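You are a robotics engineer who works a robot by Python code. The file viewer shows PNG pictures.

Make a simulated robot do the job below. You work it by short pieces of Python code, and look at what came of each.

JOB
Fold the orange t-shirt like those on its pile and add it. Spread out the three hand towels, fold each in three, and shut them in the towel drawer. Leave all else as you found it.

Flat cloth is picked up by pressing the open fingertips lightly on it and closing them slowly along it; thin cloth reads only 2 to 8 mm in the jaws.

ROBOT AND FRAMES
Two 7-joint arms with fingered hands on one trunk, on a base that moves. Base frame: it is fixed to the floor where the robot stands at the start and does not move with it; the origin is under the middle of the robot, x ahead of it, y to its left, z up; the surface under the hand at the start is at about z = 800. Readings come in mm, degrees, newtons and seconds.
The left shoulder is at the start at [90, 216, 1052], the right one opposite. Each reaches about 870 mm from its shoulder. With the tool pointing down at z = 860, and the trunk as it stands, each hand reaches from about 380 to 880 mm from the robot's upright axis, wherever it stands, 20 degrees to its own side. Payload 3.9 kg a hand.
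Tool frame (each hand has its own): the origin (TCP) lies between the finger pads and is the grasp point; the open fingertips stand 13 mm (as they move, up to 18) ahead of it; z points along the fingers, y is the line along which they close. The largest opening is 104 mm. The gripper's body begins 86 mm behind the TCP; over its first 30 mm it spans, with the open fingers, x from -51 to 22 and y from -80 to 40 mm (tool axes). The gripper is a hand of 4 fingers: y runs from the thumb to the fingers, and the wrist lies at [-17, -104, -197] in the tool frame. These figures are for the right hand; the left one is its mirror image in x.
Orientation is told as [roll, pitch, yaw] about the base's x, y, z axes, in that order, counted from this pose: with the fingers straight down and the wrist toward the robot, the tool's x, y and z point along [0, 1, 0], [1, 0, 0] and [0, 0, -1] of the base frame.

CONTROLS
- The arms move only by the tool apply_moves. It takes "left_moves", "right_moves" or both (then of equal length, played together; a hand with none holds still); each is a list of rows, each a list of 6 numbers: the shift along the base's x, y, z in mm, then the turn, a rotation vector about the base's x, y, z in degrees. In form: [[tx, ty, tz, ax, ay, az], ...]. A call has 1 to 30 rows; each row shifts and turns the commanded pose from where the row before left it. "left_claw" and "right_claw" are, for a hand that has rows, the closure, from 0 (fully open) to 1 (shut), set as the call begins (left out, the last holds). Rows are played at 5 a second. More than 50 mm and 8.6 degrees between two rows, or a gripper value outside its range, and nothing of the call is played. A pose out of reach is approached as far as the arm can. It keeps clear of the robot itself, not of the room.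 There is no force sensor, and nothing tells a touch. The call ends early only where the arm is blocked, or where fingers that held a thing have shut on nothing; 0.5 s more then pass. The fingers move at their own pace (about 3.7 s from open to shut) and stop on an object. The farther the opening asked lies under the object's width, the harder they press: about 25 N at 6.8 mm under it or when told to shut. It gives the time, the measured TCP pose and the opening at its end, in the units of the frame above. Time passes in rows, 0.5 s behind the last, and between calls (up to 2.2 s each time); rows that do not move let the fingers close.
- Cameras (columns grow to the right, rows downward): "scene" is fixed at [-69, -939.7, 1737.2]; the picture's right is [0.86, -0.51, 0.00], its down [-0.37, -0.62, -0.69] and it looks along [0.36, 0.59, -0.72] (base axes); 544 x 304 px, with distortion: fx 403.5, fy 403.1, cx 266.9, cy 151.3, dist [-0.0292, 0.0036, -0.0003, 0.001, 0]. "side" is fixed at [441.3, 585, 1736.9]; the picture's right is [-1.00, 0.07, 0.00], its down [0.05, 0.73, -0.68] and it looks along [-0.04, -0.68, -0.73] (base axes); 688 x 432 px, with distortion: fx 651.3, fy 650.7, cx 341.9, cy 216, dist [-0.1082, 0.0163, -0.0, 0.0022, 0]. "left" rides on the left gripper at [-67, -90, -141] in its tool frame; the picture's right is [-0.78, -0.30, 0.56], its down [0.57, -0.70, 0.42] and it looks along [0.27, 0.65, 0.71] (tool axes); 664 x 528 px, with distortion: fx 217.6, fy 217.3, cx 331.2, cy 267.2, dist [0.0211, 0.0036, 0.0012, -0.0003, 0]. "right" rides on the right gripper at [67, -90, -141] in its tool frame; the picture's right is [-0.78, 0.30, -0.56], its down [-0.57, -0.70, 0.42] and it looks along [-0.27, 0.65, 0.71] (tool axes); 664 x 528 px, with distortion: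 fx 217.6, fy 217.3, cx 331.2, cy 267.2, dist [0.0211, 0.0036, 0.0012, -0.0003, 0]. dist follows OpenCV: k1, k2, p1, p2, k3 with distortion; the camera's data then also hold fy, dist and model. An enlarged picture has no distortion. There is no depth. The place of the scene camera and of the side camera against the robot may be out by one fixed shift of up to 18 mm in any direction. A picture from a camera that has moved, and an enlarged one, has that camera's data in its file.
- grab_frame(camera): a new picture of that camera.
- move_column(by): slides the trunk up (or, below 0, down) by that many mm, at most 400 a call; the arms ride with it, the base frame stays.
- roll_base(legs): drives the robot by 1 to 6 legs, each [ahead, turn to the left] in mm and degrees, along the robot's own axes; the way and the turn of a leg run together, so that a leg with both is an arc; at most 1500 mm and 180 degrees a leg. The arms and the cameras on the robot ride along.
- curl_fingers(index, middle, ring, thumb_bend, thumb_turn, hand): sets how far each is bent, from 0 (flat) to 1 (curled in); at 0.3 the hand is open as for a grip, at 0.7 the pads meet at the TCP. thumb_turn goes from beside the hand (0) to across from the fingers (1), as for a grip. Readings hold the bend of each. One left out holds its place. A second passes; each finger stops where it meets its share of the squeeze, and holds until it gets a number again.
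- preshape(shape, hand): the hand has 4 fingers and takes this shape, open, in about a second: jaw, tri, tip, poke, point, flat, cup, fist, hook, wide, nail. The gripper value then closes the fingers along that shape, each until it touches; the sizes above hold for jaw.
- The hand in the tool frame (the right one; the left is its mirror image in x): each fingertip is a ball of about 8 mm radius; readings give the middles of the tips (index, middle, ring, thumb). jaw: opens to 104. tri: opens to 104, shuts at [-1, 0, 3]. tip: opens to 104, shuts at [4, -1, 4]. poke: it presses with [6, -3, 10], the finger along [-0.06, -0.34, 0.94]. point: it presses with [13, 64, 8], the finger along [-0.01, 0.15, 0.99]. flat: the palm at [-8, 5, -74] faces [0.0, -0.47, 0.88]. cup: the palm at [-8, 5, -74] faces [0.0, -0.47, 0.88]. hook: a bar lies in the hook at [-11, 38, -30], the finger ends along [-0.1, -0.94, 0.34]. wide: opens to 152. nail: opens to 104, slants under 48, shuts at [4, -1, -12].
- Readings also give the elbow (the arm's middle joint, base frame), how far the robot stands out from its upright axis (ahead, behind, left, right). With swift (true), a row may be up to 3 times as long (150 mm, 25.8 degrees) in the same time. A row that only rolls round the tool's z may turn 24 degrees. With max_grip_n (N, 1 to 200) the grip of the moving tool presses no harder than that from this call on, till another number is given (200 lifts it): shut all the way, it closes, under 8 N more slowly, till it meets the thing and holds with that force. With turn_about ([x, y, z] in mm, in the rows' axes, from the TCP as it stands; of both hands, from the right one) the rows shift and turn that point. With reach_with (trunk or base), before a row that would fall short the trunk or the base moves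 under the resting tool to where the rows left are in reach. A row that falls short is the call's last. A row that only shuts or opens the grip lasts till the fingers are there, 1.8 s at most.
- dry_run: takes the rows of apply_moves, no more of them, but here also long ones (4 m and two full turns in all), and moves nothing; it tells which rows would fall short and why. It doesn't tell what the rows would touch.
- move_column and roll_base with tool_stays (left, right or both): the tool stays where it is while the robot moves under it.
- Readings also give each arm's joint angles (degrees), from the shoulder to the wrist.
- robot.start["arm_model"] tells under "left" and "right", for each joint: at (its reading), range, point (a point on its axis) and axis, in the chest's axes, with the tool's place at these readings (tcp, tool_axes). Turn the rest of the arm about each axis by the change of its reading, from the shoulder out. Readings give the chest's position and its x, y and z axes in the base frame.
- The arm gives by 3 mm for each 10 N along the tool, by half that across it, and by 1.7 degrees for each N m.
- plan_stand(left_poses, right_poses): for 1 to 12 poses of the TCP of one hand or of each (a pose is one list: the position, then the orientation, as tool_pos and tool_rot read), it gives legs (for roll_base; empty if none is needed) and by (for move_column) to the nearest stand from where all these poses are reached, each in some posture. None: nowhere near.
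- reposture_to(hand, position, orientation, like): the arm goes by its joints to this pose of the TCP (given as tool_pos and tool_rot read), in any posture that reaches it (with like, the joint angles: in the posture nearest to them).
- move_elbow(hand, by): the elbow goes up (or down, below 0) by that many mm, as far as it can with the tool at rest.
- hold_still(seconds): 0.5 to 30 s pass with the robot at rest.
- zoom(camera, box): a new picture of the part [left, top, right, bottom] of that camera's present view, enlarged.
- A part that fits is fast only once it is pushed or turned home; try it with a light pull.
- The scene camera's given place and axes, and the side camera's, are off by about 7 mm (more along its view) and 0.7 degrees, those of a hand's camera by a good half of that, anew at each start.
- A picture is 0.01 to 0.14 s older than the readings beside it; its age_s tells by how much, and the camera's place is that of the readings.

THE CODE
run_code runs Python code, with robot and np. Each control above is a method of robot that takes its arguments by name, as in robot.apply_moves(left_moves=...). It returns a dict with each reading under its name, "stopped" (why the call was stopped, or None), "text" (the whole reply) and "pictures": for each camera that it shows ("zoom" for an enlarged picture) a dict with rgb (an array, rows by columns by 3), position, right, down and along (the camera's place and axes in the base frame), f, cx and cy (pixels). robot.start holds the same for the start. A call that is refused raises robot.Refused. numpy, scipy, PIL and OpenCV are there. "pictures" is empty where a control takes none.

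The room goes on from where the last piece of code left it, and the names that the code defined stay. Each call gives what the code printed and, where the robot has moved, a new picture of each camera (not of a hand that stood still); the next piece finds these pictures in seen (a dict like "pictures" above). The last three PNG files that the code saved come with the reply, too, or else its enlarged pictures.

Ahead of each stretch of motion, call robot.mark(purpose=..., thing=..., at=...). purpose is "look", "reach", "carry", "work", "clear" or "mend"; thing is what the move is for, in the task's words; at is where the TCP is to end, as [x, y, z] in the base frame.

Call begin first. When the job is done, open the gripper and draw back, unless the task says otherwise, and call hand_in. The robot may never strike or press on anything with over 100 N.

Request:
begin()

```text
The code runs in /workdir/runs/start0.
time: 0.0
left_tool_pos: [606.3, 26.4, 998.6]
left_tool_rot: [-0.2, -0.4, -0.3]
left_finger_gap: 103.8
left_shape: jaw
left_bend: [0.3, 0.3, 0.3, 0.3, 0.98]
left_fingertips: [[-12.3, 58.8, 2.2], [10.7, 60.6, 4.1], [35.1, 60.2, -0.4], [-0.5, -59.8, 0.9]]
left_joint angles: [99.3, 53.0, -69.3, 86.2, -103.9, 80.8, -124.2]
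left_elbow: [335.9, 341.1, 1143.8]
right_tool_pos: [427.4, -436.4, 1005.3]
right_tool_rot: [-0.1, -0.3, 0.1]
right_finger_gap: 103.8
right_shape: jaw
right_bend: [0.3, 0.3, 0.3, 0.3, 0.98]
right_fingertips: [[12.2, 58.9, 2.6], [-10.6, 60.2, 3.7], [-35.0, 58.8, 0.6], [0.2, -59.6, 0.5]]
right_joint angles: [51.4, 143.3, -57.9, 113.2, -44.7, 47.3, 165.8]
right_elbow: [-21.0, -426.9, 1210.9]
trunk travel left (down, up): [-482.0, 458.0]
robot x, y, heading: [-1.5, -2.2, -0.1]
stands out: [680.0, 240.0, 410.0, 560.0]
chest position: [0.3, -0.5, 1029.5]
chest axes: [[1.0, 0.0, -0.0001], [0.0, 1.0, 0.0001], [0.0001, -0.0001, 1.0]]
at 0 s; pictures: scene, right, left, side
```

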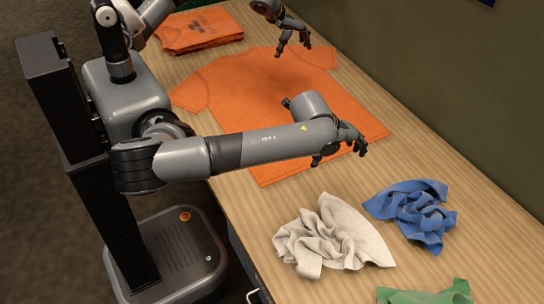

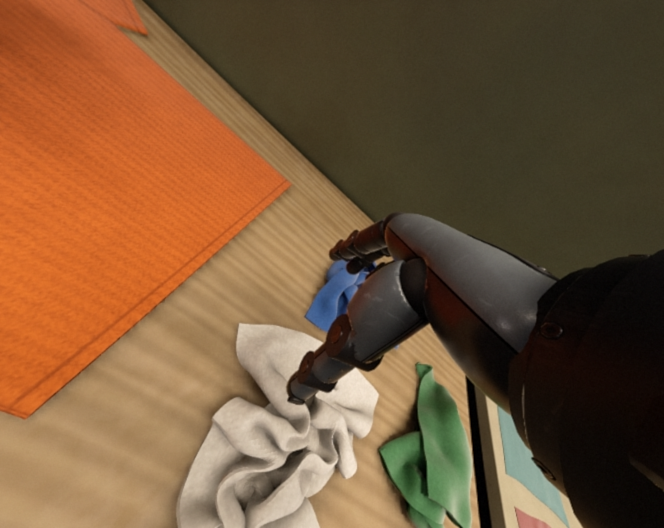

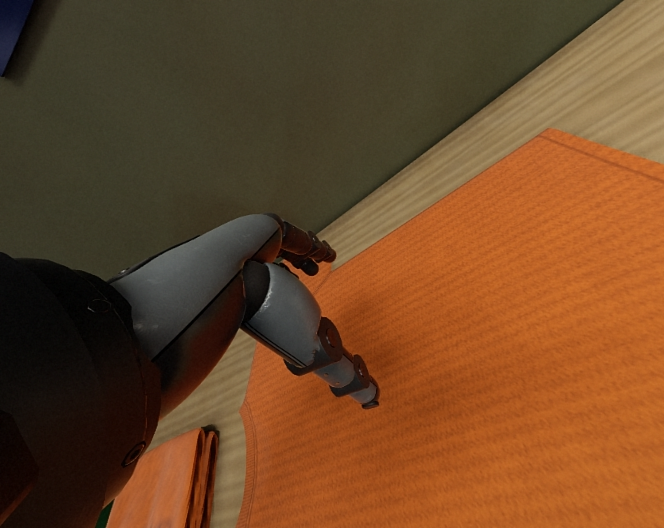

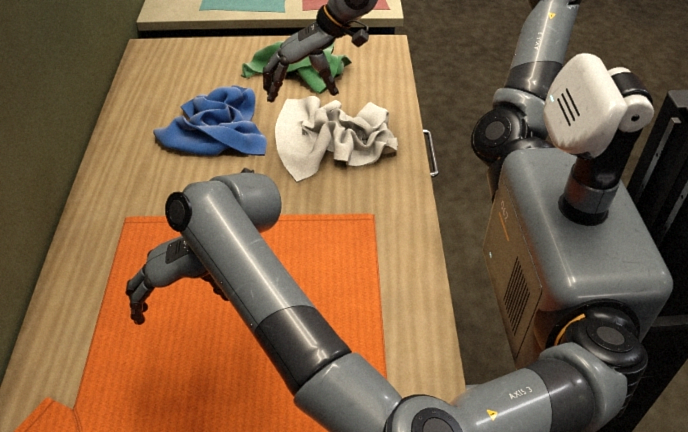

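```python
import json
print(robot.start.keys())
print(robot.start['arm_model'])
for k,v in robot.start['pictures'].items():
    print(k,{a:(b if a!='rgb' else b.shape) for a,b in v.items()})
from PIL import Image
def sv(p,name,s=1):
    im=Image.fromarray(p['rgb'] if isinstance(p,dict) else p)
    if s!=1: im=im.resize((int(im.width*s),int(im.height*s)),Image.LANCZOS)
    im.save(name)
z=robot.zoom(camera='scene',box=[140,0,270,75]); 
print(z['text'])
print({a:(b if a!='rgb' else b.shape) for a,b in z['pictures']['zoom'].items()})
sv(z['pictures']['zoom'],'a.png')
z=robot.zoom(camera='scene',box=[140,0,420,200]); sv(z['pictures']['zoom'],'b.png')
z=robot.zoom(camera='scene',box=[180,150,480,304]); sv(z['pictures']['zoom'],'c.png')
```

```text
dict_keys(['stopped', 'text', 'time', 'left_tool_pos', 'left_tool_rot', 'left_finger_gap', 'left_shape', 'left_bend', 'left_fingertips', 'left_joint angles', 'left_elbow', 'right_tool_pos', 'right_tool_rot', 'right_finger_gap', 'right_shape', 'right_bend', 'right_fingertips', 'right_joint angles', 'right_elbow', 'trunk travel left (down, up)', 'robot x, y, heading', 'stands out', 'chest position', 'chest axes', 'pictures', 'arm_model'])
{'left': {'at': [99.27, 52.99, -69.25, 86.25, -103.87, 80.8, -124.25], 'range': [[-66.0, 170.0], [-23.0, 147.0], [-147.0, 147.0], [2.0, 144.0], [-164.0, 164.0], [-115.0, 115.0], [-172.0, 172.0]], 'point': [[69.8, 153.6, 0.1], [90.1, 216.1, 22.9], [159.6, 261.2, 48.7], [336.0, 341.1, 114.8], [417.1, 269.0, 146.5], [500.2, 44.9, 165.1], [533.7, 44.5, 121.5]], 'axis': [[0.0, -0.9554, -0.2954], [-0.1613, -0.2916, 0.9429], [-0.8004, -0.5203, -0.2978], [0.3554, -0.0117, -0.9347], [-0.5341, 0.8181, -0.2133], [0.6595, 0.5611, 0.5002], [-0.6075, 0.006, 0.7943]], 'slides': [False, False, False, False, False,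 False, False], 'tcp': [606.0, 26.8, -30.6], 'tool_axes': [[0.0053, 1.0, -0.0035], [1.0, -0.0052, 0.0072], [0.0072, -0.0035, -1.0]]}, 'right': {'at': [51.37, 143.25, -57.91, 113.18, -44.7, 47.28, 165.76], 'range': [[-66.0, 170.0], [-23.0, 147.0], [-147.0, 147.0], [2.0, 144.0], [-164.0, 164.0], [-115.0, 115.0], [-172.0, 172.0]], 'point': [[69.8, -153.5, 0.1], [85.9, -220.7, 7.5], [46.0, -278.2, 58.7], [-21.3, -426.9, 182.1], [82.9, -470.3, 188.1], [321.5, -452.4, 172.2], [354.8, -452.5, 128.5]], 'axis': [[0.0, -0.9553, 0.2956], [-0.6242, -0.2309, -0.7464], [-0.46, -0.6636, 0.59], [0.1934, 0.5736, 0.796], [0.9777, -0.1802, -0.1077], [0.1949, 0.9698, 0.1467], [0.6061, -0.0014, -0.7954]], 'slides': [False, False, False, False, False, False, False], 'tcp': [427.0, -436.0, -23.8], 'tool_axes': [[-0.0009, 1.0, -0.0025], [1.0, 0.0009, 0.0054], [0.0054, -0.0025, -1.0]]}}
scene {'position': array([ -69. , -939.7, 1737.2]), 'right': array([ 0.8574, -0.5146,  0.    ]), 'down': array([-0.3711, -0.6183, -0.6928]), 'along': array([ 0.3565,  0.594 , -0.7211]), 'f': 403.5, 'cx': 266.9, 'cy': 151.3, 'fy': 403.1, 'dist': array([-0.0292,  0.0036, -0.0003,  0.001 ,  0.    ]), 'model': 'radial', 'age_s': 0.088, 'rgb': (304, 544, 3)}
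right {'position': array([ 337.4, -370. , 1146.1]), 'right': array([ 0.2954, -0.774 ,  0.5601]), 'down': array([-0.6982, -0.575 , -0.4264]), 'along': array([ 0.6521, -0.2651, -0.7103]), 'f': 217.6, 'cx': 331.2, 'cy': 267.2, 'fy': 217.3, 'dist': array([ 0.0211,  0.0036,  0.0012, -0.0003,  0.    ]), 'model': 'radial', 'age_s': 0.031, 'rgb': (528, 664, 3)}
left {'position': array([ 515.1,  -39.3, 1138.7]), 'right': array([-0.296 , -0.7765, -0.5563]), 'down': array([-0.6962,  0.5742, -0.4309]), 'along': array([ 0.6541,  0.2598, -0.7104]), 'f': 217.6, 'cx': 331.2, 'cy': 267.2, 'fy': 217.3, 'dist': array([ 0.0211,  0.0036,  0.0012, -0.0003,  0.    ]), 'model': 'radial', 'age_s': 0.044, 'rgb': (528, 664, 3)}
side {'position': array([ 441.3,  585. , 1736.9]), 'right': array([-0.9979,  0.0654,  0.    ]), 'down': array([ 0.0478,  0.7297, -0.6821]), 'along': array([-0.0446, -0.6807, -0.7312]), 'f': 651.3, 'cx': 341.9, 'cy': 216.0, 'fy': 650.7, 'dist': array([-0.1082,  0.0163, -0.    ,  0.0022,  0.    ]), 'model': 'radial', 'age_s': 0.085, 'rgb': (432, 688, 3)}
4.04 times; it has an f, cx and cy of its own
{'position': array([ -69. , -939.7, 1737.2]), 'right': array([ 0.8574, -0.5146,  0.    ]), 'down': array([-0.3711, -0.6183, -0.6928]), 'along': array([ 0.3565,  0.594 , -0.7211]), 'f': 1628.4, 'cx': 523.9, 'cy': 615.7, 'age_s': 0.088, 'rgb': (307, 544, 3)}
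at 0 s; pictures: a.png, b.png, c.png
```

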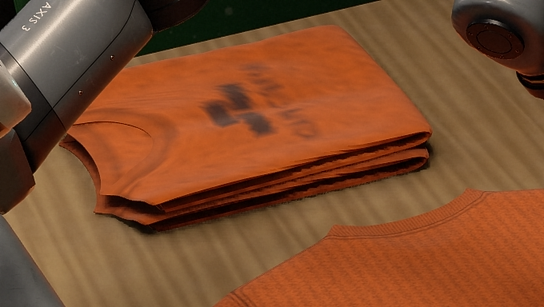

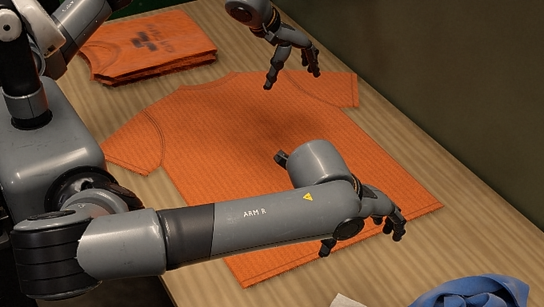

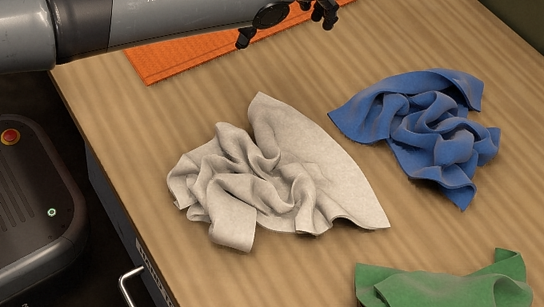

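```python
import cv2
from PIL import ImageDraw
def camK(p):
    K=np.array([[p['f'],0,p['cx']],[0,p.get('fy',p['f']),p['cy']],[0,0,1.]])
    d=np.array(p.get('dist',np.zeros(5)),float)
    R=np.array([p['right'],p['down'],p['along']],float)
    return K,d,R,np.array(p['position'],float)
def proj(p,P):
    K,d,R,c=camK(p); P=np.asarray(P,float).reshape(-1,3)
    Q=(P-c)@R.T; z=Q[:,2]; x=Q[:,0]/z; y=Q[:,1]/z; r2=x*x+y*y
    f=1+d[0]*r2+d[1]*r2**2+d[4]*r2**3
    xd=x*f+2*d[2]*x*y+d[3]*(r2+2*x*x); yd=y*f+d[2]*(r2+2*y*y)+2*d[3]*x*y
    uv=np.c_[K[0,0]*xd+K[0,2],K[1,1]*yd+K[1,2]]
    uv[(z<=1)|(r2>4.5)]=-1e4
    return uv
def ray(p,uv):
    K,d,R,c=camK(p)
    n=cv2.undistortPoints(np.array(uv,float).reshape(-1,1,2),K,d).reshape(-1,2)
    v=np.c_[n,np.ones(len(n))]@R
    return c,v/np.linalg.norm(v,axis=1,keepdims=True)
def unp(p,uv,z=800):
    c,v=ray(p,uv); t=(z-c[2])/v[:,2]
    return np.round(c+v*t[:,None],1)
def tri(obs):
    A=np.zeros((3,3));b=np.zeros(3);L=[]
    for p,uv in obs:
        c,v=ray(p,uv);v=v[0];M=np.eye(3)-np.outer(v,v);A+=M;b+=M@c;L.append((M,c))
    X=np.linalg.solve(A,b)
    return np.round(X,1),[round(float(np.linalg.norm(M@(X-c))),1) for M,c in L]
def ortho(p,xr,yr,z=800,s=1.0,name=None,grid=100):
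    # image: up=+x, left=+y
    xs=np.arange(xr[1],xr[0],-1/s); ys=np.arange(yr[1],yr[0],-1/s)
    X,Y=np.meshgrid(xs,ys,indexing='ij')
    uv=proj(p,np.c_[X.ravel(),Y.ravel(),np.full(X.size,z)]).reshape(*X.shape,2).astype(np.float32)
    im=cv2.remap(p['rgb'],uv[...,0],uv[...,1],cv2.INTER_CUBIC)
    I=Image.fromarray(im); D=ImageDraw.Draw(I,'RGBA')
    if grid:
        for x in range(int(np.ceil(xr[0]/grid))*grid,int(xr[1])+1,grid):
            r=(xr[1]-x)*s; D.line([0,r,I.width,r],fill=(255,255,255,70)); D.text((2,r+1),str(x),fill=(255,255,0,255))
        for y in range(int(np.ceil(yr[0]/grid))*grid,int(yr[1])+1,grid):
            c=(yr[1]-y)*s; D.line([c,0,c,I.height],fill=(255,255,255,70)); D.text((c+2,2),str(y),fill=(0,255,255,255))
    if name: I.save(name)
    return I
P0=robot.start['pictures']
ortho(P0['scene'],(100,1100),(-1100,900),s=0.7,name='a.png')
ortho(P0['side'],(100,1100),(-1500,500),s=0.7,name='b.png')
ortho(P0['left'],(100,1100),(-600,900),s=0.7,name='c.png')
```

```text
at 0 s; pictures: a.png, b.png, c.png
```

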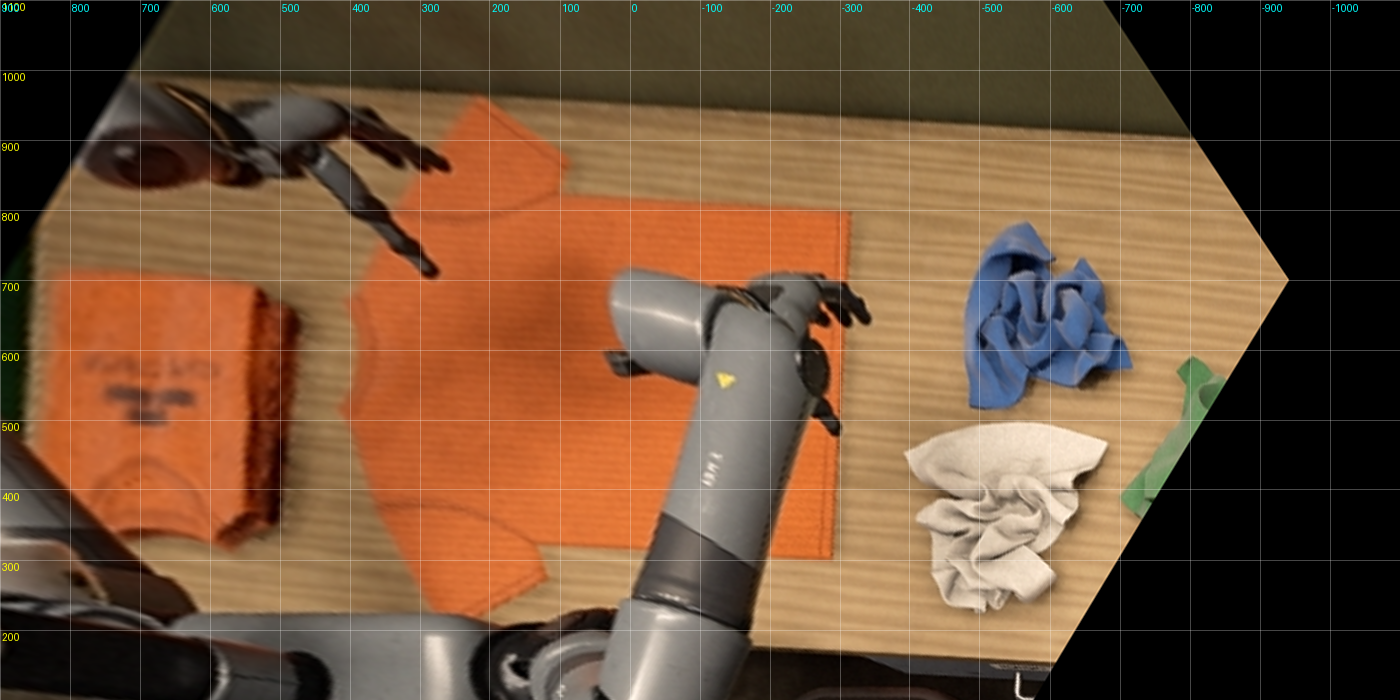

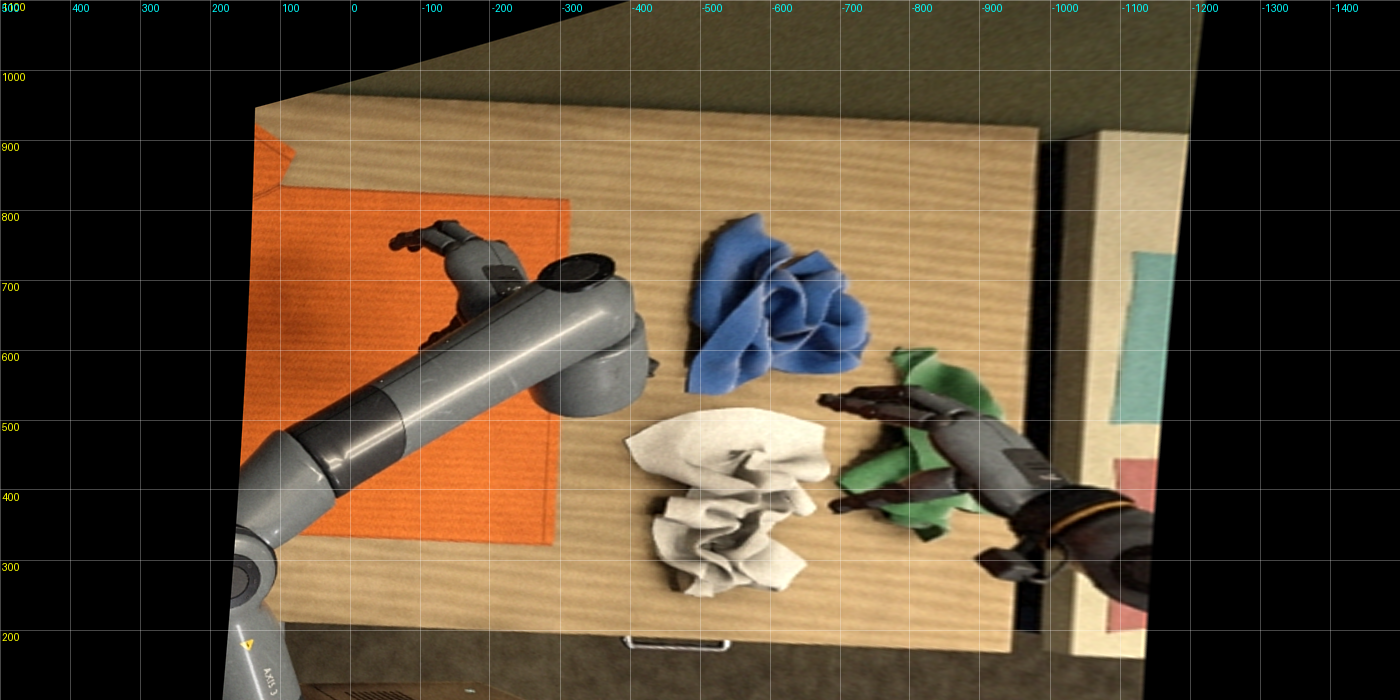

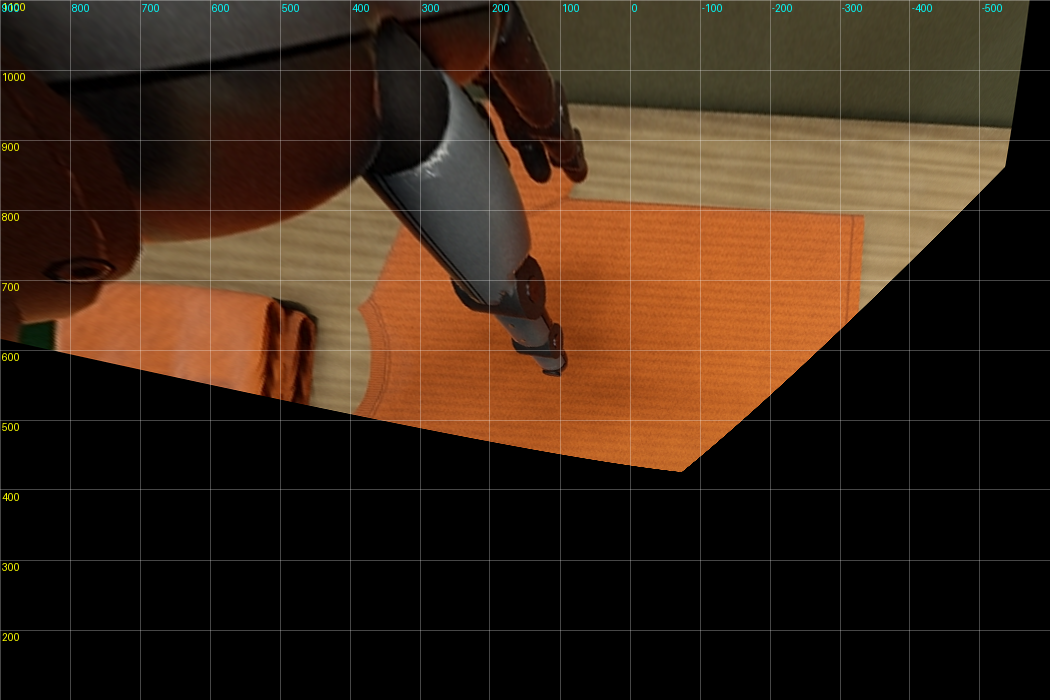

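```python
def Z(cam,box,name=None,s=1):
    z=robot.zoom(camera=cam,box=box)['pictures']['zoom']
    if name: sv(z,name,s)
    return z
za=Z('scene',[195,214,335,304],'a.png',1.6)
zb=Z('side',[380,60,520,200],'b.png',1.5)
zc=Z('left',[80,400,260,528],'c.png',1.5)
```

```text
at 0 s; pictures: a.png, b.png, c.png
```

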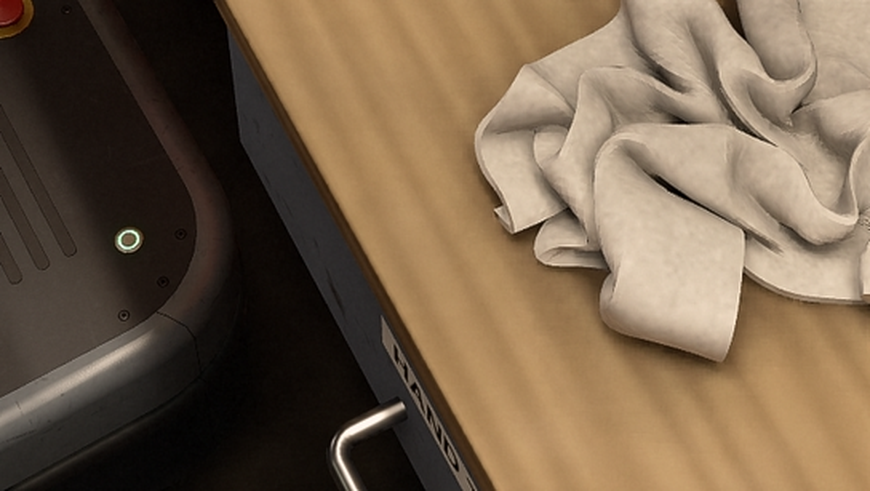

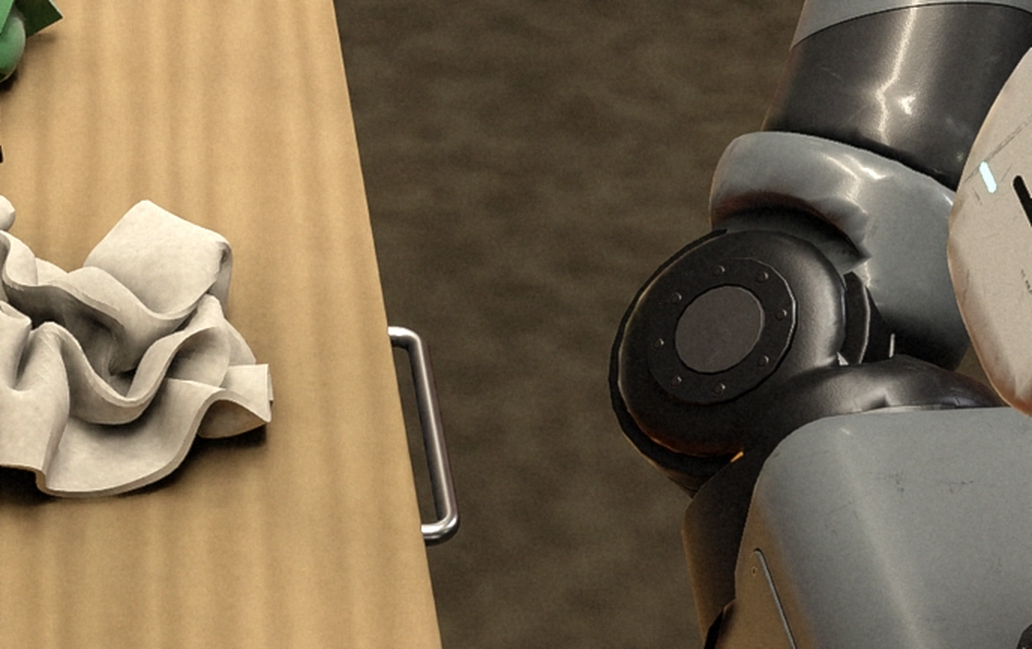

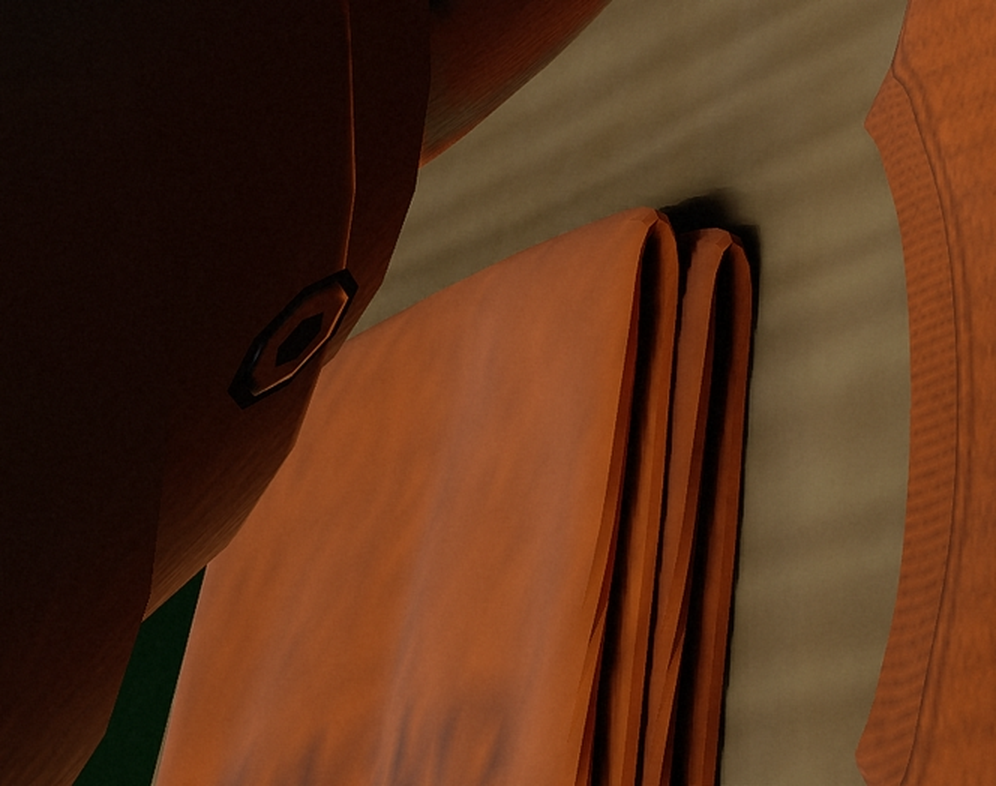

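```python
za=Z('side',[120,0,420,110],'a.png',1.6)
zb=Z('right',[350,330,664,528],'b.png',1.3)
zc=Z('scene',[150,5,250,60],'c.png',2.2)
```

```text
at 0 s; pictures: a.png, b.png, c.png
```

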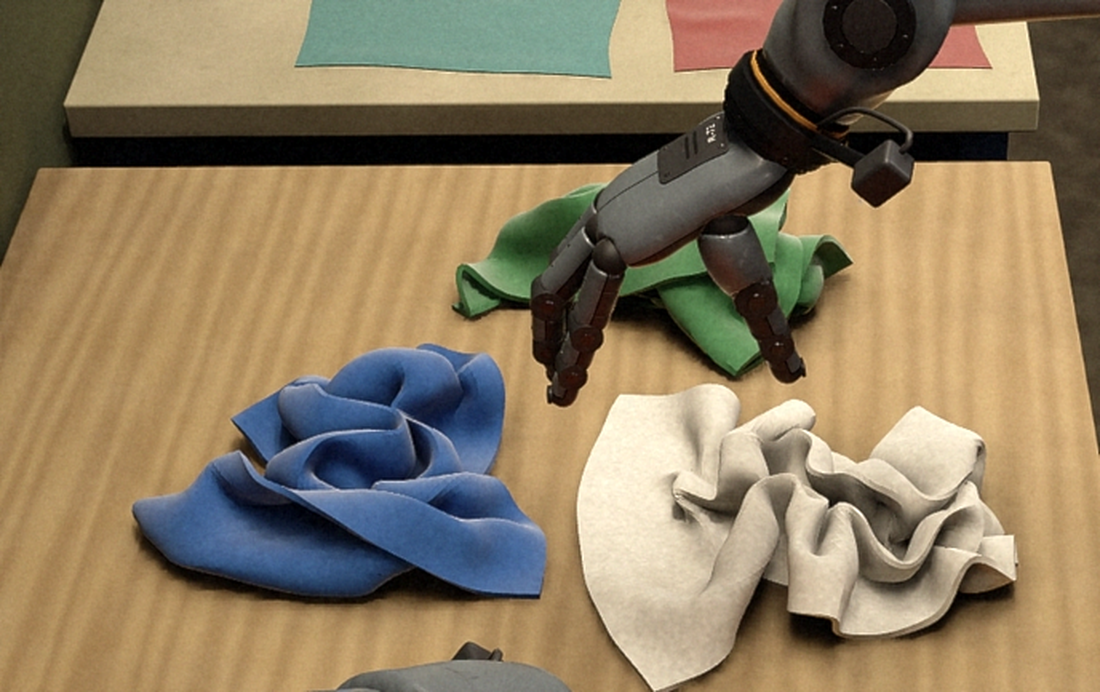

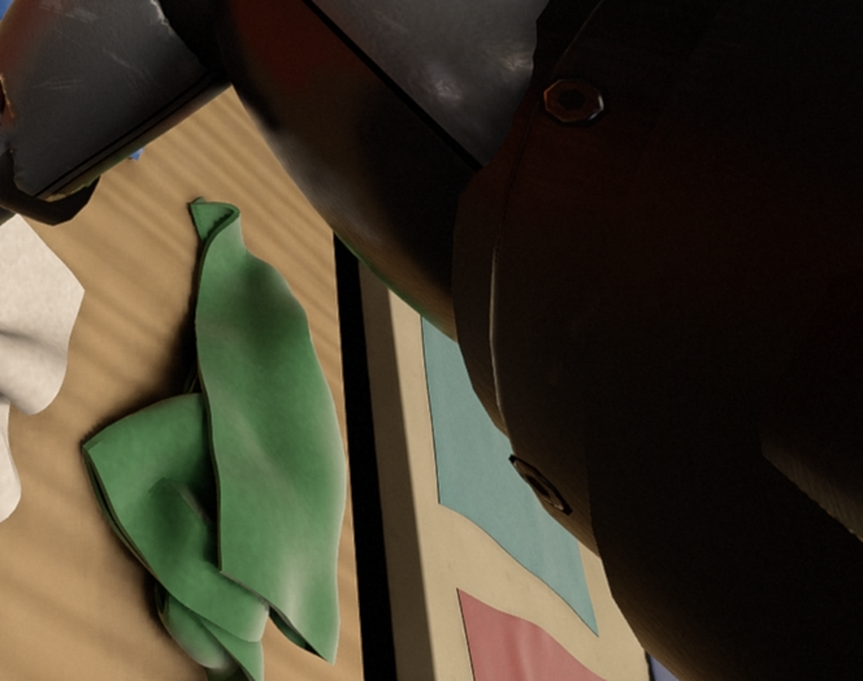

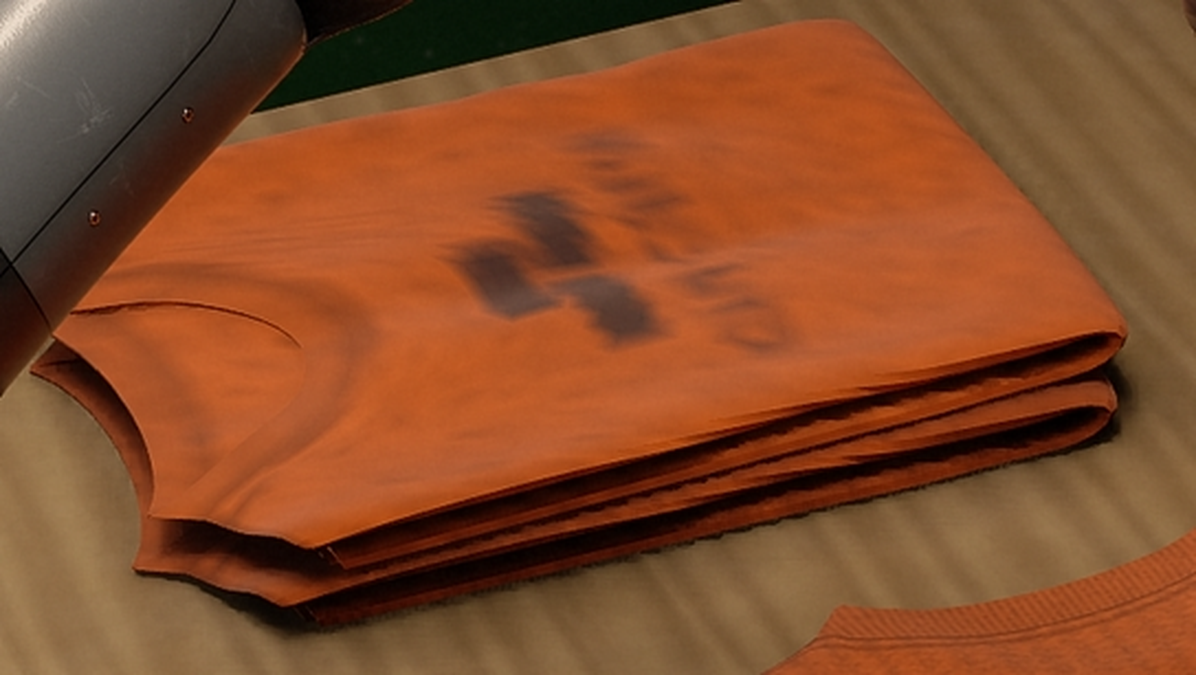

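```python
import time
def crops(items,name,half=12,tile=300):
    # items: (cam,u,v)
    out=[];zs=[]
    for cam,u,v in items:
        H,W=P0[cam]['rgb'].shape[:2]
        hw=W/12; hh=H/12
        l=min(max(u-hw,0),W-2*hw); t=min(max(v-hh,0),H-2*hh)
        z=robot.zoom(camera=cam,box=[int(l),int(t),int(l+2*hw),int(t+2*hh)])['pictures']['zoom']
        zs.append(z)
    return zs
def show_pt(z,X,half=75,s=2):
    u,v=proj(z,X)[0]; u=int(u);v=int(v)
    im=Image.fromarray(z['rgb']).crop((u-half,v-half,u+half,v+half)).resize((2*half*s,2*half*s),Image.BICUBIC)
    return im,(u-half,v-half)
feat={'A':(805,-315,800),'B':(312,-290,800),'C':(878,84,800),'D':(826,94,800),'W':(460,-395,803),'N1':(668,397,800),'N2':(512,403,800)}
vis={'A':['scene','side','left','right'],'B':['scene','side','right'],'C':['scene','side','right'],'D':['scene','side','left','right'],'W':['scene','side','right'],'N1':['scene','left'],'N2':['scene','left']}
tiles=[]
for k in feat:
    for cam in vis[k]:
        u,v=proj(P0[cam],feat[k])[0]
        z=crops([(cam,u,v)],None)[0]
        im,off=show_pt(z,feat[k],half=100,s=1)
        ImageDraw.Draw(im).text((2,2),f'{len(tiles)} {k} {cam}',fill=(255,255,255))
        tiles.append((k,cam,z,off,im))
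M=Image.new('RGB',(200*6,200*4))
for i,t in enumerate(tiles): M.paste(t[4],((i%6)*200,(i//6)*200))
M.save('a.png')
```

```text
at 0 s; pictures: a.png
```

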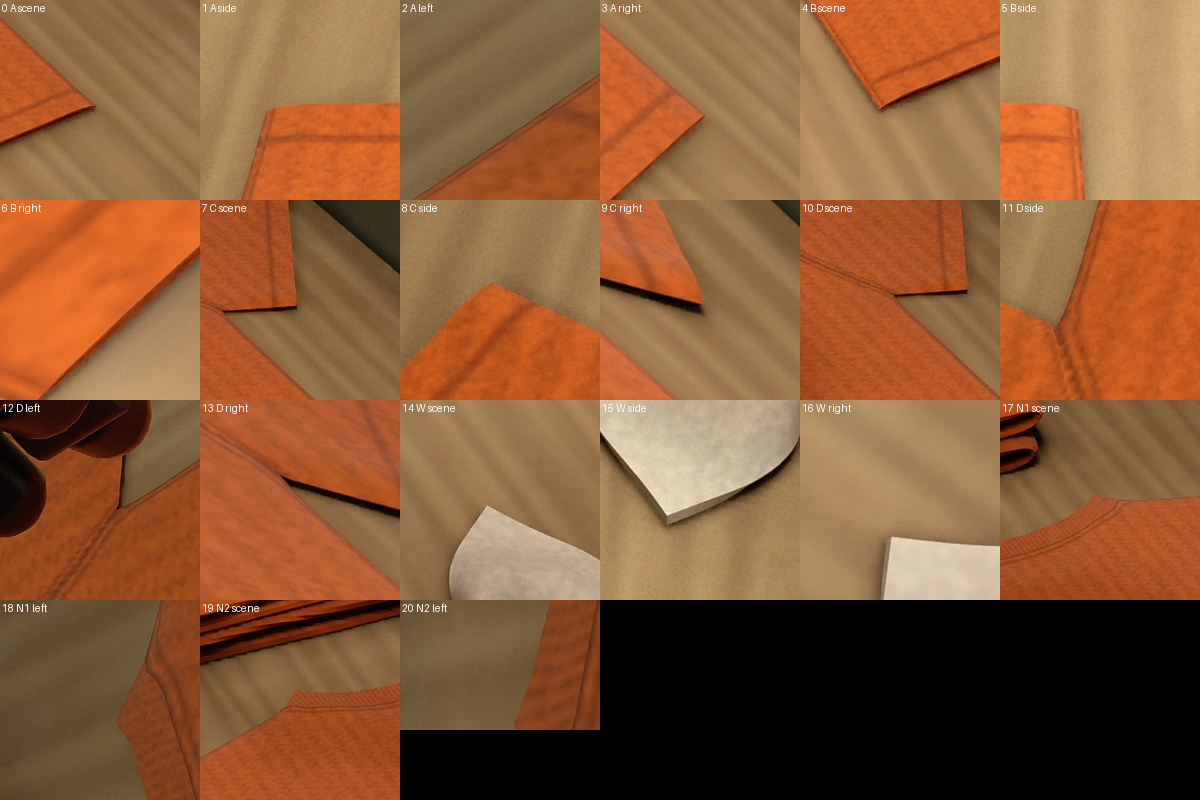

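```python
px={0:(95,106),1:(269,109),3:(704,116),4:(881,107),5:(1077,108),7:(296,306),8:(492,283),9:(703,304),10:(895,295),11:(1056,330),12:(119,509),13:(285,479),14:(487,506),15:(667,516),16:(891,537),17:(1093,495),18:(117,721),19:(294,690),20:(514,724)}
obs=[]
for i,(u,v) in px.items():
    k,cam,z,off,im=tiles[i]
    obs.append((k,cam,z,(u-(i%6)*200+off[0],v-(i//6)*200+off[1])))
from scipy.spatial.transform import Rotation as Rot
R0=np.array([[0,1,0],[1,0,0],[0,0,-1.]]).T
def Rm(rpy): return Rot.from_euler('xyz',rpy,degrees=True).as_matrix()@R0
def tipsW(r,h): return np.array(r[h+'_tool_pos'])+np.array(r[h+'_fingertips'])@Rm(r[h+'_tool_rot']).T
S=robot.start
tl=tipsW(S,'left');tr=tipsW(S,'right');print(tl,tr)
items=[('A','left',(793,-333,800)),('B','right',unp(P0['right'],(25,418))[0]),('TL','scene',tl[3]),('TR','scene',tr[3]),('TR','side',tr[3]),('TL','side',tl[3]),('TL','left',tl[3]),('TR','right',tr[3]),('RL','scene',tl[2]),('RR','scene',tr[2]),('IR','side',tr[0]),('RL','side',tl[2])]
tiles2=[]
for k,cam,X in items:
    u,v=proj(P0[cam],X)[0]
    z=crops([(cam,u,v)],None)[0]
    im,off=show_pt(z,X,half=100,s=1)
    D=ImageDraw.Draw(im);D.text((2,2),f'{len(tiles2)} {k} {cam}',fill=(255,255,255))
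    if k not in 'AB':
        for T in np.r_[tl,tr]:
            a,b=proj(z,T)[0]-off; rr=8*z['f']/((T-z['position'])@z['along'])
            D.ellipse([a-rr,b-rr,a+rr,b+rr],outline=(0,255,0))
    tiles2.append((k,cam,z,off,im))
M=Image.new('RGB',(200*6,200*2))
for i,t in enumerate(tiles2): M.paste(t[4],((i%6)*200,(i//6)*200))
M.save('a.png')
```

```text
[[665.04837765  13.78461819 996.85349909]
 [666.98252543  36.76803376 994.88584021]
 [666.6795592   61.18551406 999.29774081]
 [546.5059134   26.20993853 997.28429333]] [[ 486.2915428  -424.10175262 1002.98714516]
 [ 487.63687097 -446.90132445 1001.9337616 ]
 [ 486.26301438 -471.29831175 1005.06896947]
 [ 367.80318002 -436.30488884 1004.48759511]]
Traceback (most recent call last):
  File "code6", line 22, in <module>
    D.ellipse([a-rr,b-rr,a+rr,b+rr],outline=(0,255,0))
    ~~~~~~~~~^^^^^^^^^^^^^^^^^^^^^^^^^^^^^^^^^^^^^^^^^
ValueError: x1 must be greater than or equal to x0
at 0 s; pictures: 036_zoom.png, 037_zoom.png, 038_zoom.png
```

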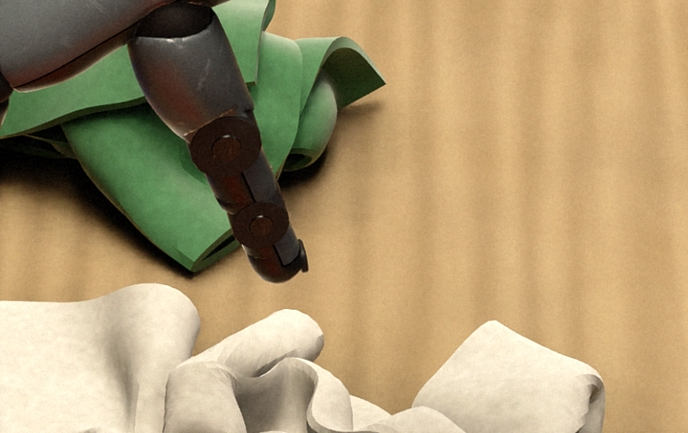

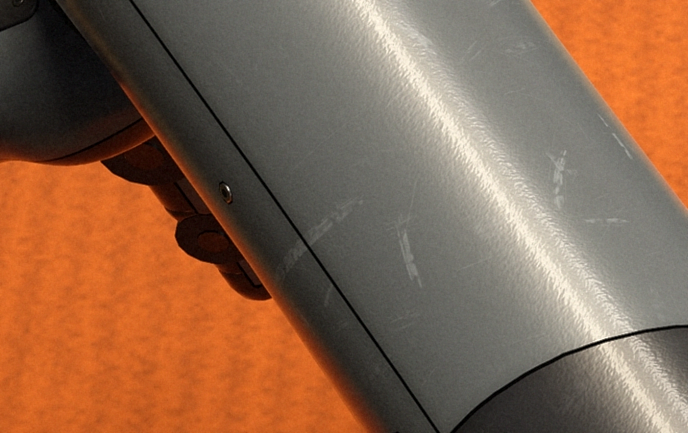

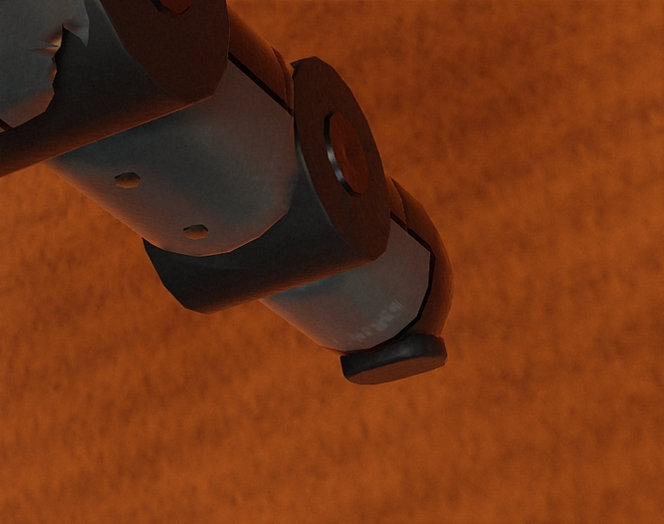

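```python
tiles2=[]
for k,cam,X in items:
    u,v=proj(P0[cam],X)[0]
    z=crops([(cam,u,v)],None)[0]
    im,off=show_pt(z,X,half=100,s=1)
    D=ImageDraw.Draw(im);D.text((2,2),f'{len(tiles2)} {k} {cam}',fill=(255,255,255))
    if k not in 'AB':
        for T in np.r_[tl,tr]:
            a,b=proj(z,T)[0]-off; rr=8*z['f']/((T-z['position'])@z['along'])
            if rr>0: D.ellipse([a-rr,b-rr,a+rr,b+rr],outline=(0,255,0))
    tiles2.append((k,cam,z,off,im))
M=Image.new('RGB',(200*6,200*2))
for i,t in enumerate(tiles2): M.paste(t[4],((i%6)*200,(i//6)*200))
M.save('a.png')
```

```text
at 0 s; pictures: a.png
```

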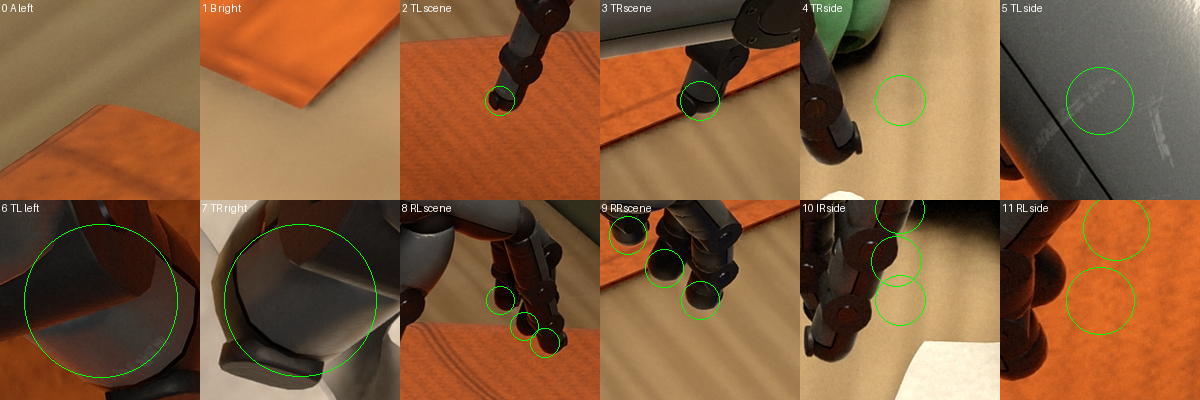

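```python
def t2(i,u,v):
    k,cam,z,off,im=tiles2[i]; return cam,z,(u-(i%6)*200+off[0],v-(i//6)*200+off[1])
obs2=obs+[('A',)+t2(0,104,103),('B',)+t2(1,304,108)]
tipobs=[('left',tl[3])+t2(2,503,97),('right',tr[3])+t2(3,702,96),('right',tr[3])+t2(4,833,141),('left',tl[3])+t2(6,125,322),('right',tr[3])+t2(7,288,296),
('left',tl[2])+t2(8,549,339),('left',tl[0])+t2(8,506,296),('right',tr[2])+t2(9,704,291),('right',tr[1])+t2(9,666,262),('right',tr[0])+t2(10,831,337),('left',tl[2])+t2(11,1017,346),('left',tl[1])+t2(11,1035,275)]
from scipy.optimize import least_squares
cams=['scene','side','left','right']
def corr(p,c):
    # c: shift (camera axes) and rotvec deg (camera axes)
    q=dict(p); R=np.array([p['right'],p['down'],p['along']],float)
    q['position']=np.array(p['position'])+c[:3]@R
    R2=Rot.from_rotvec(np.radians(c[3:6])).as_matrix()@R
    q['right'],q['down'],q['along']=R2
    return q
keys=list(feat)
def unpack(x):
    C={c:x[6*i:6*i+6] for i,c in enumerate(cams)}
    H={'left':x[24:27],'right':x[27:30]}; zt=x[30]
    F={k:np.r_[x[31+2*i:33+2*i],zt+(4 if k=='W' else 3)] for i,k in enumerate(keys)}
    return C,H,zt,F
def res(x):
    C,H,zt,F=unpack(x); r=[]
    def cam_(cam,z):
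        q=corr(z,C[cam])
        if cam in H: q['position']=q['position']+H[cam]
        return q
    for k,cam,z,uv in obs2:
        q=cam_(cam,z); d=(F[k]-q['position'])@q['along']
        r+=list((proj(q,F[k])[0]-uv)*d/z['f']/1.2)
    for h,X,cam,z,uv in tipobs:
        q=cam_(cam,z); d=(X-q['position'])@q['along']
        r+=list((proj(q,X+H[h])[0]-uv)*d/z['f']/1.2)
    for c in cams:
        s=(10,0.5) if c in('scene','side') else (2.5,0.3)
        r+=list(C[c][:3]/s[0])+list(C[c][3:]/s[1])
    for h in H: r+=list(H[h]/2.2)
    return np.array(r)
x0=np.r_[np.zeros(30),800,np.array([feat[k][:2] for k in keys]).ravel()]
so=least_squares(res,x0); C,H,zt,F=unpack(so.x)
np.set_printoptions(precision=2,suppress=True,linewidth=150)
print(C,H,zt,F,so.cost); print(res(so.x))
cov=np.linalg.inv(so.jac.T@so.jac); print('sd z',np.sqrt(cov[30,30]))
```

```text
{'scene': array([ 5.95,  7.8 , 23.68, -0.36,  0.21,  0.21]), 'side': array([ 4.04, -0.88,  8.51, -0.46, -0.75, -0.  ]), 'left': array([-1.9 , -2.67, -0.63,  0.41,  0.65, -0.14]), 'right': array([ 0.51,  0.02, -0.36, -0.01,  0.01,  0.34])} {'left': array([ 0.53,  0.  , -2.3 ]), 'right': array([ 1.33,  3.59, -0.67])} 805.6413564846175 {'A': array([ 787.38, -317.36,  808.64]), 'B': array([ 300.1 , -293.92,  808.64]), 'C': array([856.45,  70.97, 808.64]), 'D': array([812.95,  91.82, 808.64]), 'W': array([ 449.26, -395.02,  809.64]), 'N1': array([656.87, 389.87, 808.64]), 'N2': array([506.52, 398.39, 808.64])} 854.3727171127473
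[  0.45  -0.54   1.17  -0.16   0.35  -0.57  -1.06   0.43  -0.78  -0.53   0.3    0.55  -0.13   1.08  -0.3    1.02  -0.15  -0.21  -0.39  -1.05   0.01
   0.09  -0.23  -0.5    0.04   0.15  -0.23   0.34  -0.02   0.24   0.36   0.2   -0.27   0.24   0.41   0.59  -0.64   0.15  -0.26  -0.09  -0.07  -0.37
  -0.4   -0.53  -1.15  -0.75   0.32  -0.5    0.8   -0.92   0.37   0.19 -20.76 -20.59  20.5   19.75   0.56   1.11   0.95  -0.07   0.1    0.3    0.07
   0.62  -0.09  -0.09   0.6    0.78   2.37  -0.73   0.42   0.43   0.4   -0.09   0.85  -0.93  -1.5   -0.01  -0.76  -1.07  -0.25   1.35   2.18  -0.45
   0.21   0.01  -0.14  -0.04   0.05   1.13   0.24   0.    -1.04   0.6    1.63  -0.3 ]
sd z 2.1358029565398513
at 0 s; pictures: none, as the robot has not moved
```

```python
tipobs[5]=('left',tl[0])+tipobs[5][2:]; tipobs[6]=('left',tl[2])+tipobs[6][2:]
so=least_squares(res,x0); C,H,zt,F=unpack(so.x)
print(C,H,zt,F,so.cost,sep='\n')
def which(p):
    for c in ('scene','side'):
        if np.linalg.norm(np.array(p['position'])-P0[c]['position'])<1: return c
def cc(p,cam=None):
    cam=cam or which(p); return corr(p,C[cam])
def G(cam): return cc(robot.grab_frame(camera=cam)['pictures'][cam],cam)
def Z(cam,box,name=None,s=1):
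    z=robot.zoom(camera=cam,box=[int(b) for b in box])['pictures']['zoom']
    if name: sv(z,name,s)
    return cc(z,cam)
def hiortho(cam,xr,yr,z=802,s=1.5,name=None,grid=50,n=3):
    # mosaic of enlarged pictures, rectified
    p=G(cam); Hh,W=p['rgb'].shape[:2]
    xs=np.arange(xr[1],xr[0],-1/s); ys=np.arange(yr[1],yr[0],-1/s)
    X,Y=np.meshgrid(xs,ys,indexing='ij'); PP=np.c_[X.ravel(),Y.ravel(),np.full(X.size,z)]
    uv=proj(p,PP).astype(np.float32)
    ok=(uv[:,0]>=0)&(uv[:,0]<W)&(uv[:,1]>=0)&(uv[:,1]<Hh)
    im=cv2.remap(p['rgb'],uv[:,0].reshape(X.shape),uv[:,1].reshape(X.shape),cv2.INTER_CUBIC).reshape(-1,3)
    for i in range(n):
        for j in range(n):
            l,t,r,b=W*i/n,Hh*j/n,W*(i+1)/n,Hh*(j+1)/n
            m=ok&(uv[:,0]>=l)&(uv[:,0]<r)&(uv[:,1]>=t)&(uv[:,1]<b)
            if m.sum()<50: continue
            zz=Z(cam,[max(l-8,0),max(t-6,0),min(r+8,W),min(b+6,Hh)])
            w=proj(zz,PP).astype(np.float32); h2,w2=zz['rgb'].shape[:2]
            m&=(w[:,0]>=1)&(w[:,0]<w2-1)&(w[:,1]>=1)&(w[:,1]<h2-1)
            im[m]=cv2.remap(zz['rgb'],w[:,0].reshape(X.shape),w[:,1].reshape(X.shape),cv2.INTER_CUBIC).reshape(-1,3)[m]
    I=Image.fromarray(im.reshape(*X.shape,3)); D=ImageDraw.Draw(I,'RGBA')
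    if grid:
        for x in range(int(np.ceil(xr[0]/grid))*grid,int(xr[1])+1,grid):
            r=(xr[1]-x)*s; D.line([0,r,I.width,r],fill=(255,255,255,70 if x%100==0 else 35)); D.text((2,r+1),str(x),fill=(255,255,0,255))
        for y in range(int(np.ceil(yr[0]/grid))*grid,int(yr[1])+1,grid):
            c=(yr[1]-y)*s; D.line([c,0,c,I.height],fill=(255,255,255,70 if y%100==0 else 35)); D.text((c+2,2),str(y),fill=(0,255,255,255))
    if name: I.save(name)
    return I
hiortho('scene',(150,1000),(-400,900),z=zt+3,s=1.1,name='a.png',n=4)
hiortho('side',(100,1000),(-1050,-250),z=zt+3,s=1.1,name='b.png',n=3)
```

```text
{'scene': array([-3.7 ,  1.64,  5.24,  0.03, -0.16,  0.11]), 'side': array([ 7.52, -5.78,  2.17, -0.28, -0.65, -0.16]), 'left': array([-1.64, -2.45,  0.02,  0.34,  0.53, -0.1 ]), 'right': array([ 0.74, -0.23, -0.83,  0.21, -0.12,  0.22])}
{'left': array([ 0.75, -1.18, -0.48]), 'right': array([-0.26,  1.25,  0.58])}
803.8905346259176
{'A': array([ 790.03, -322.18,  806.89]), 'B': array([ 297.68, -295.8 ,  806.89]), 'C': array([860.27,  68.89, 806.89]), 'D': array([816.22,  90.16, 806.89]), 'W': array([ 448.1 , -398.51,  807.89]), 'N1': array([658.5 , 389.77, 806.89]), 'N2': array([507.18, 398.92, 806.89])}
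12.461900868349879
at 0 s; pictures: a.png, b.png
```

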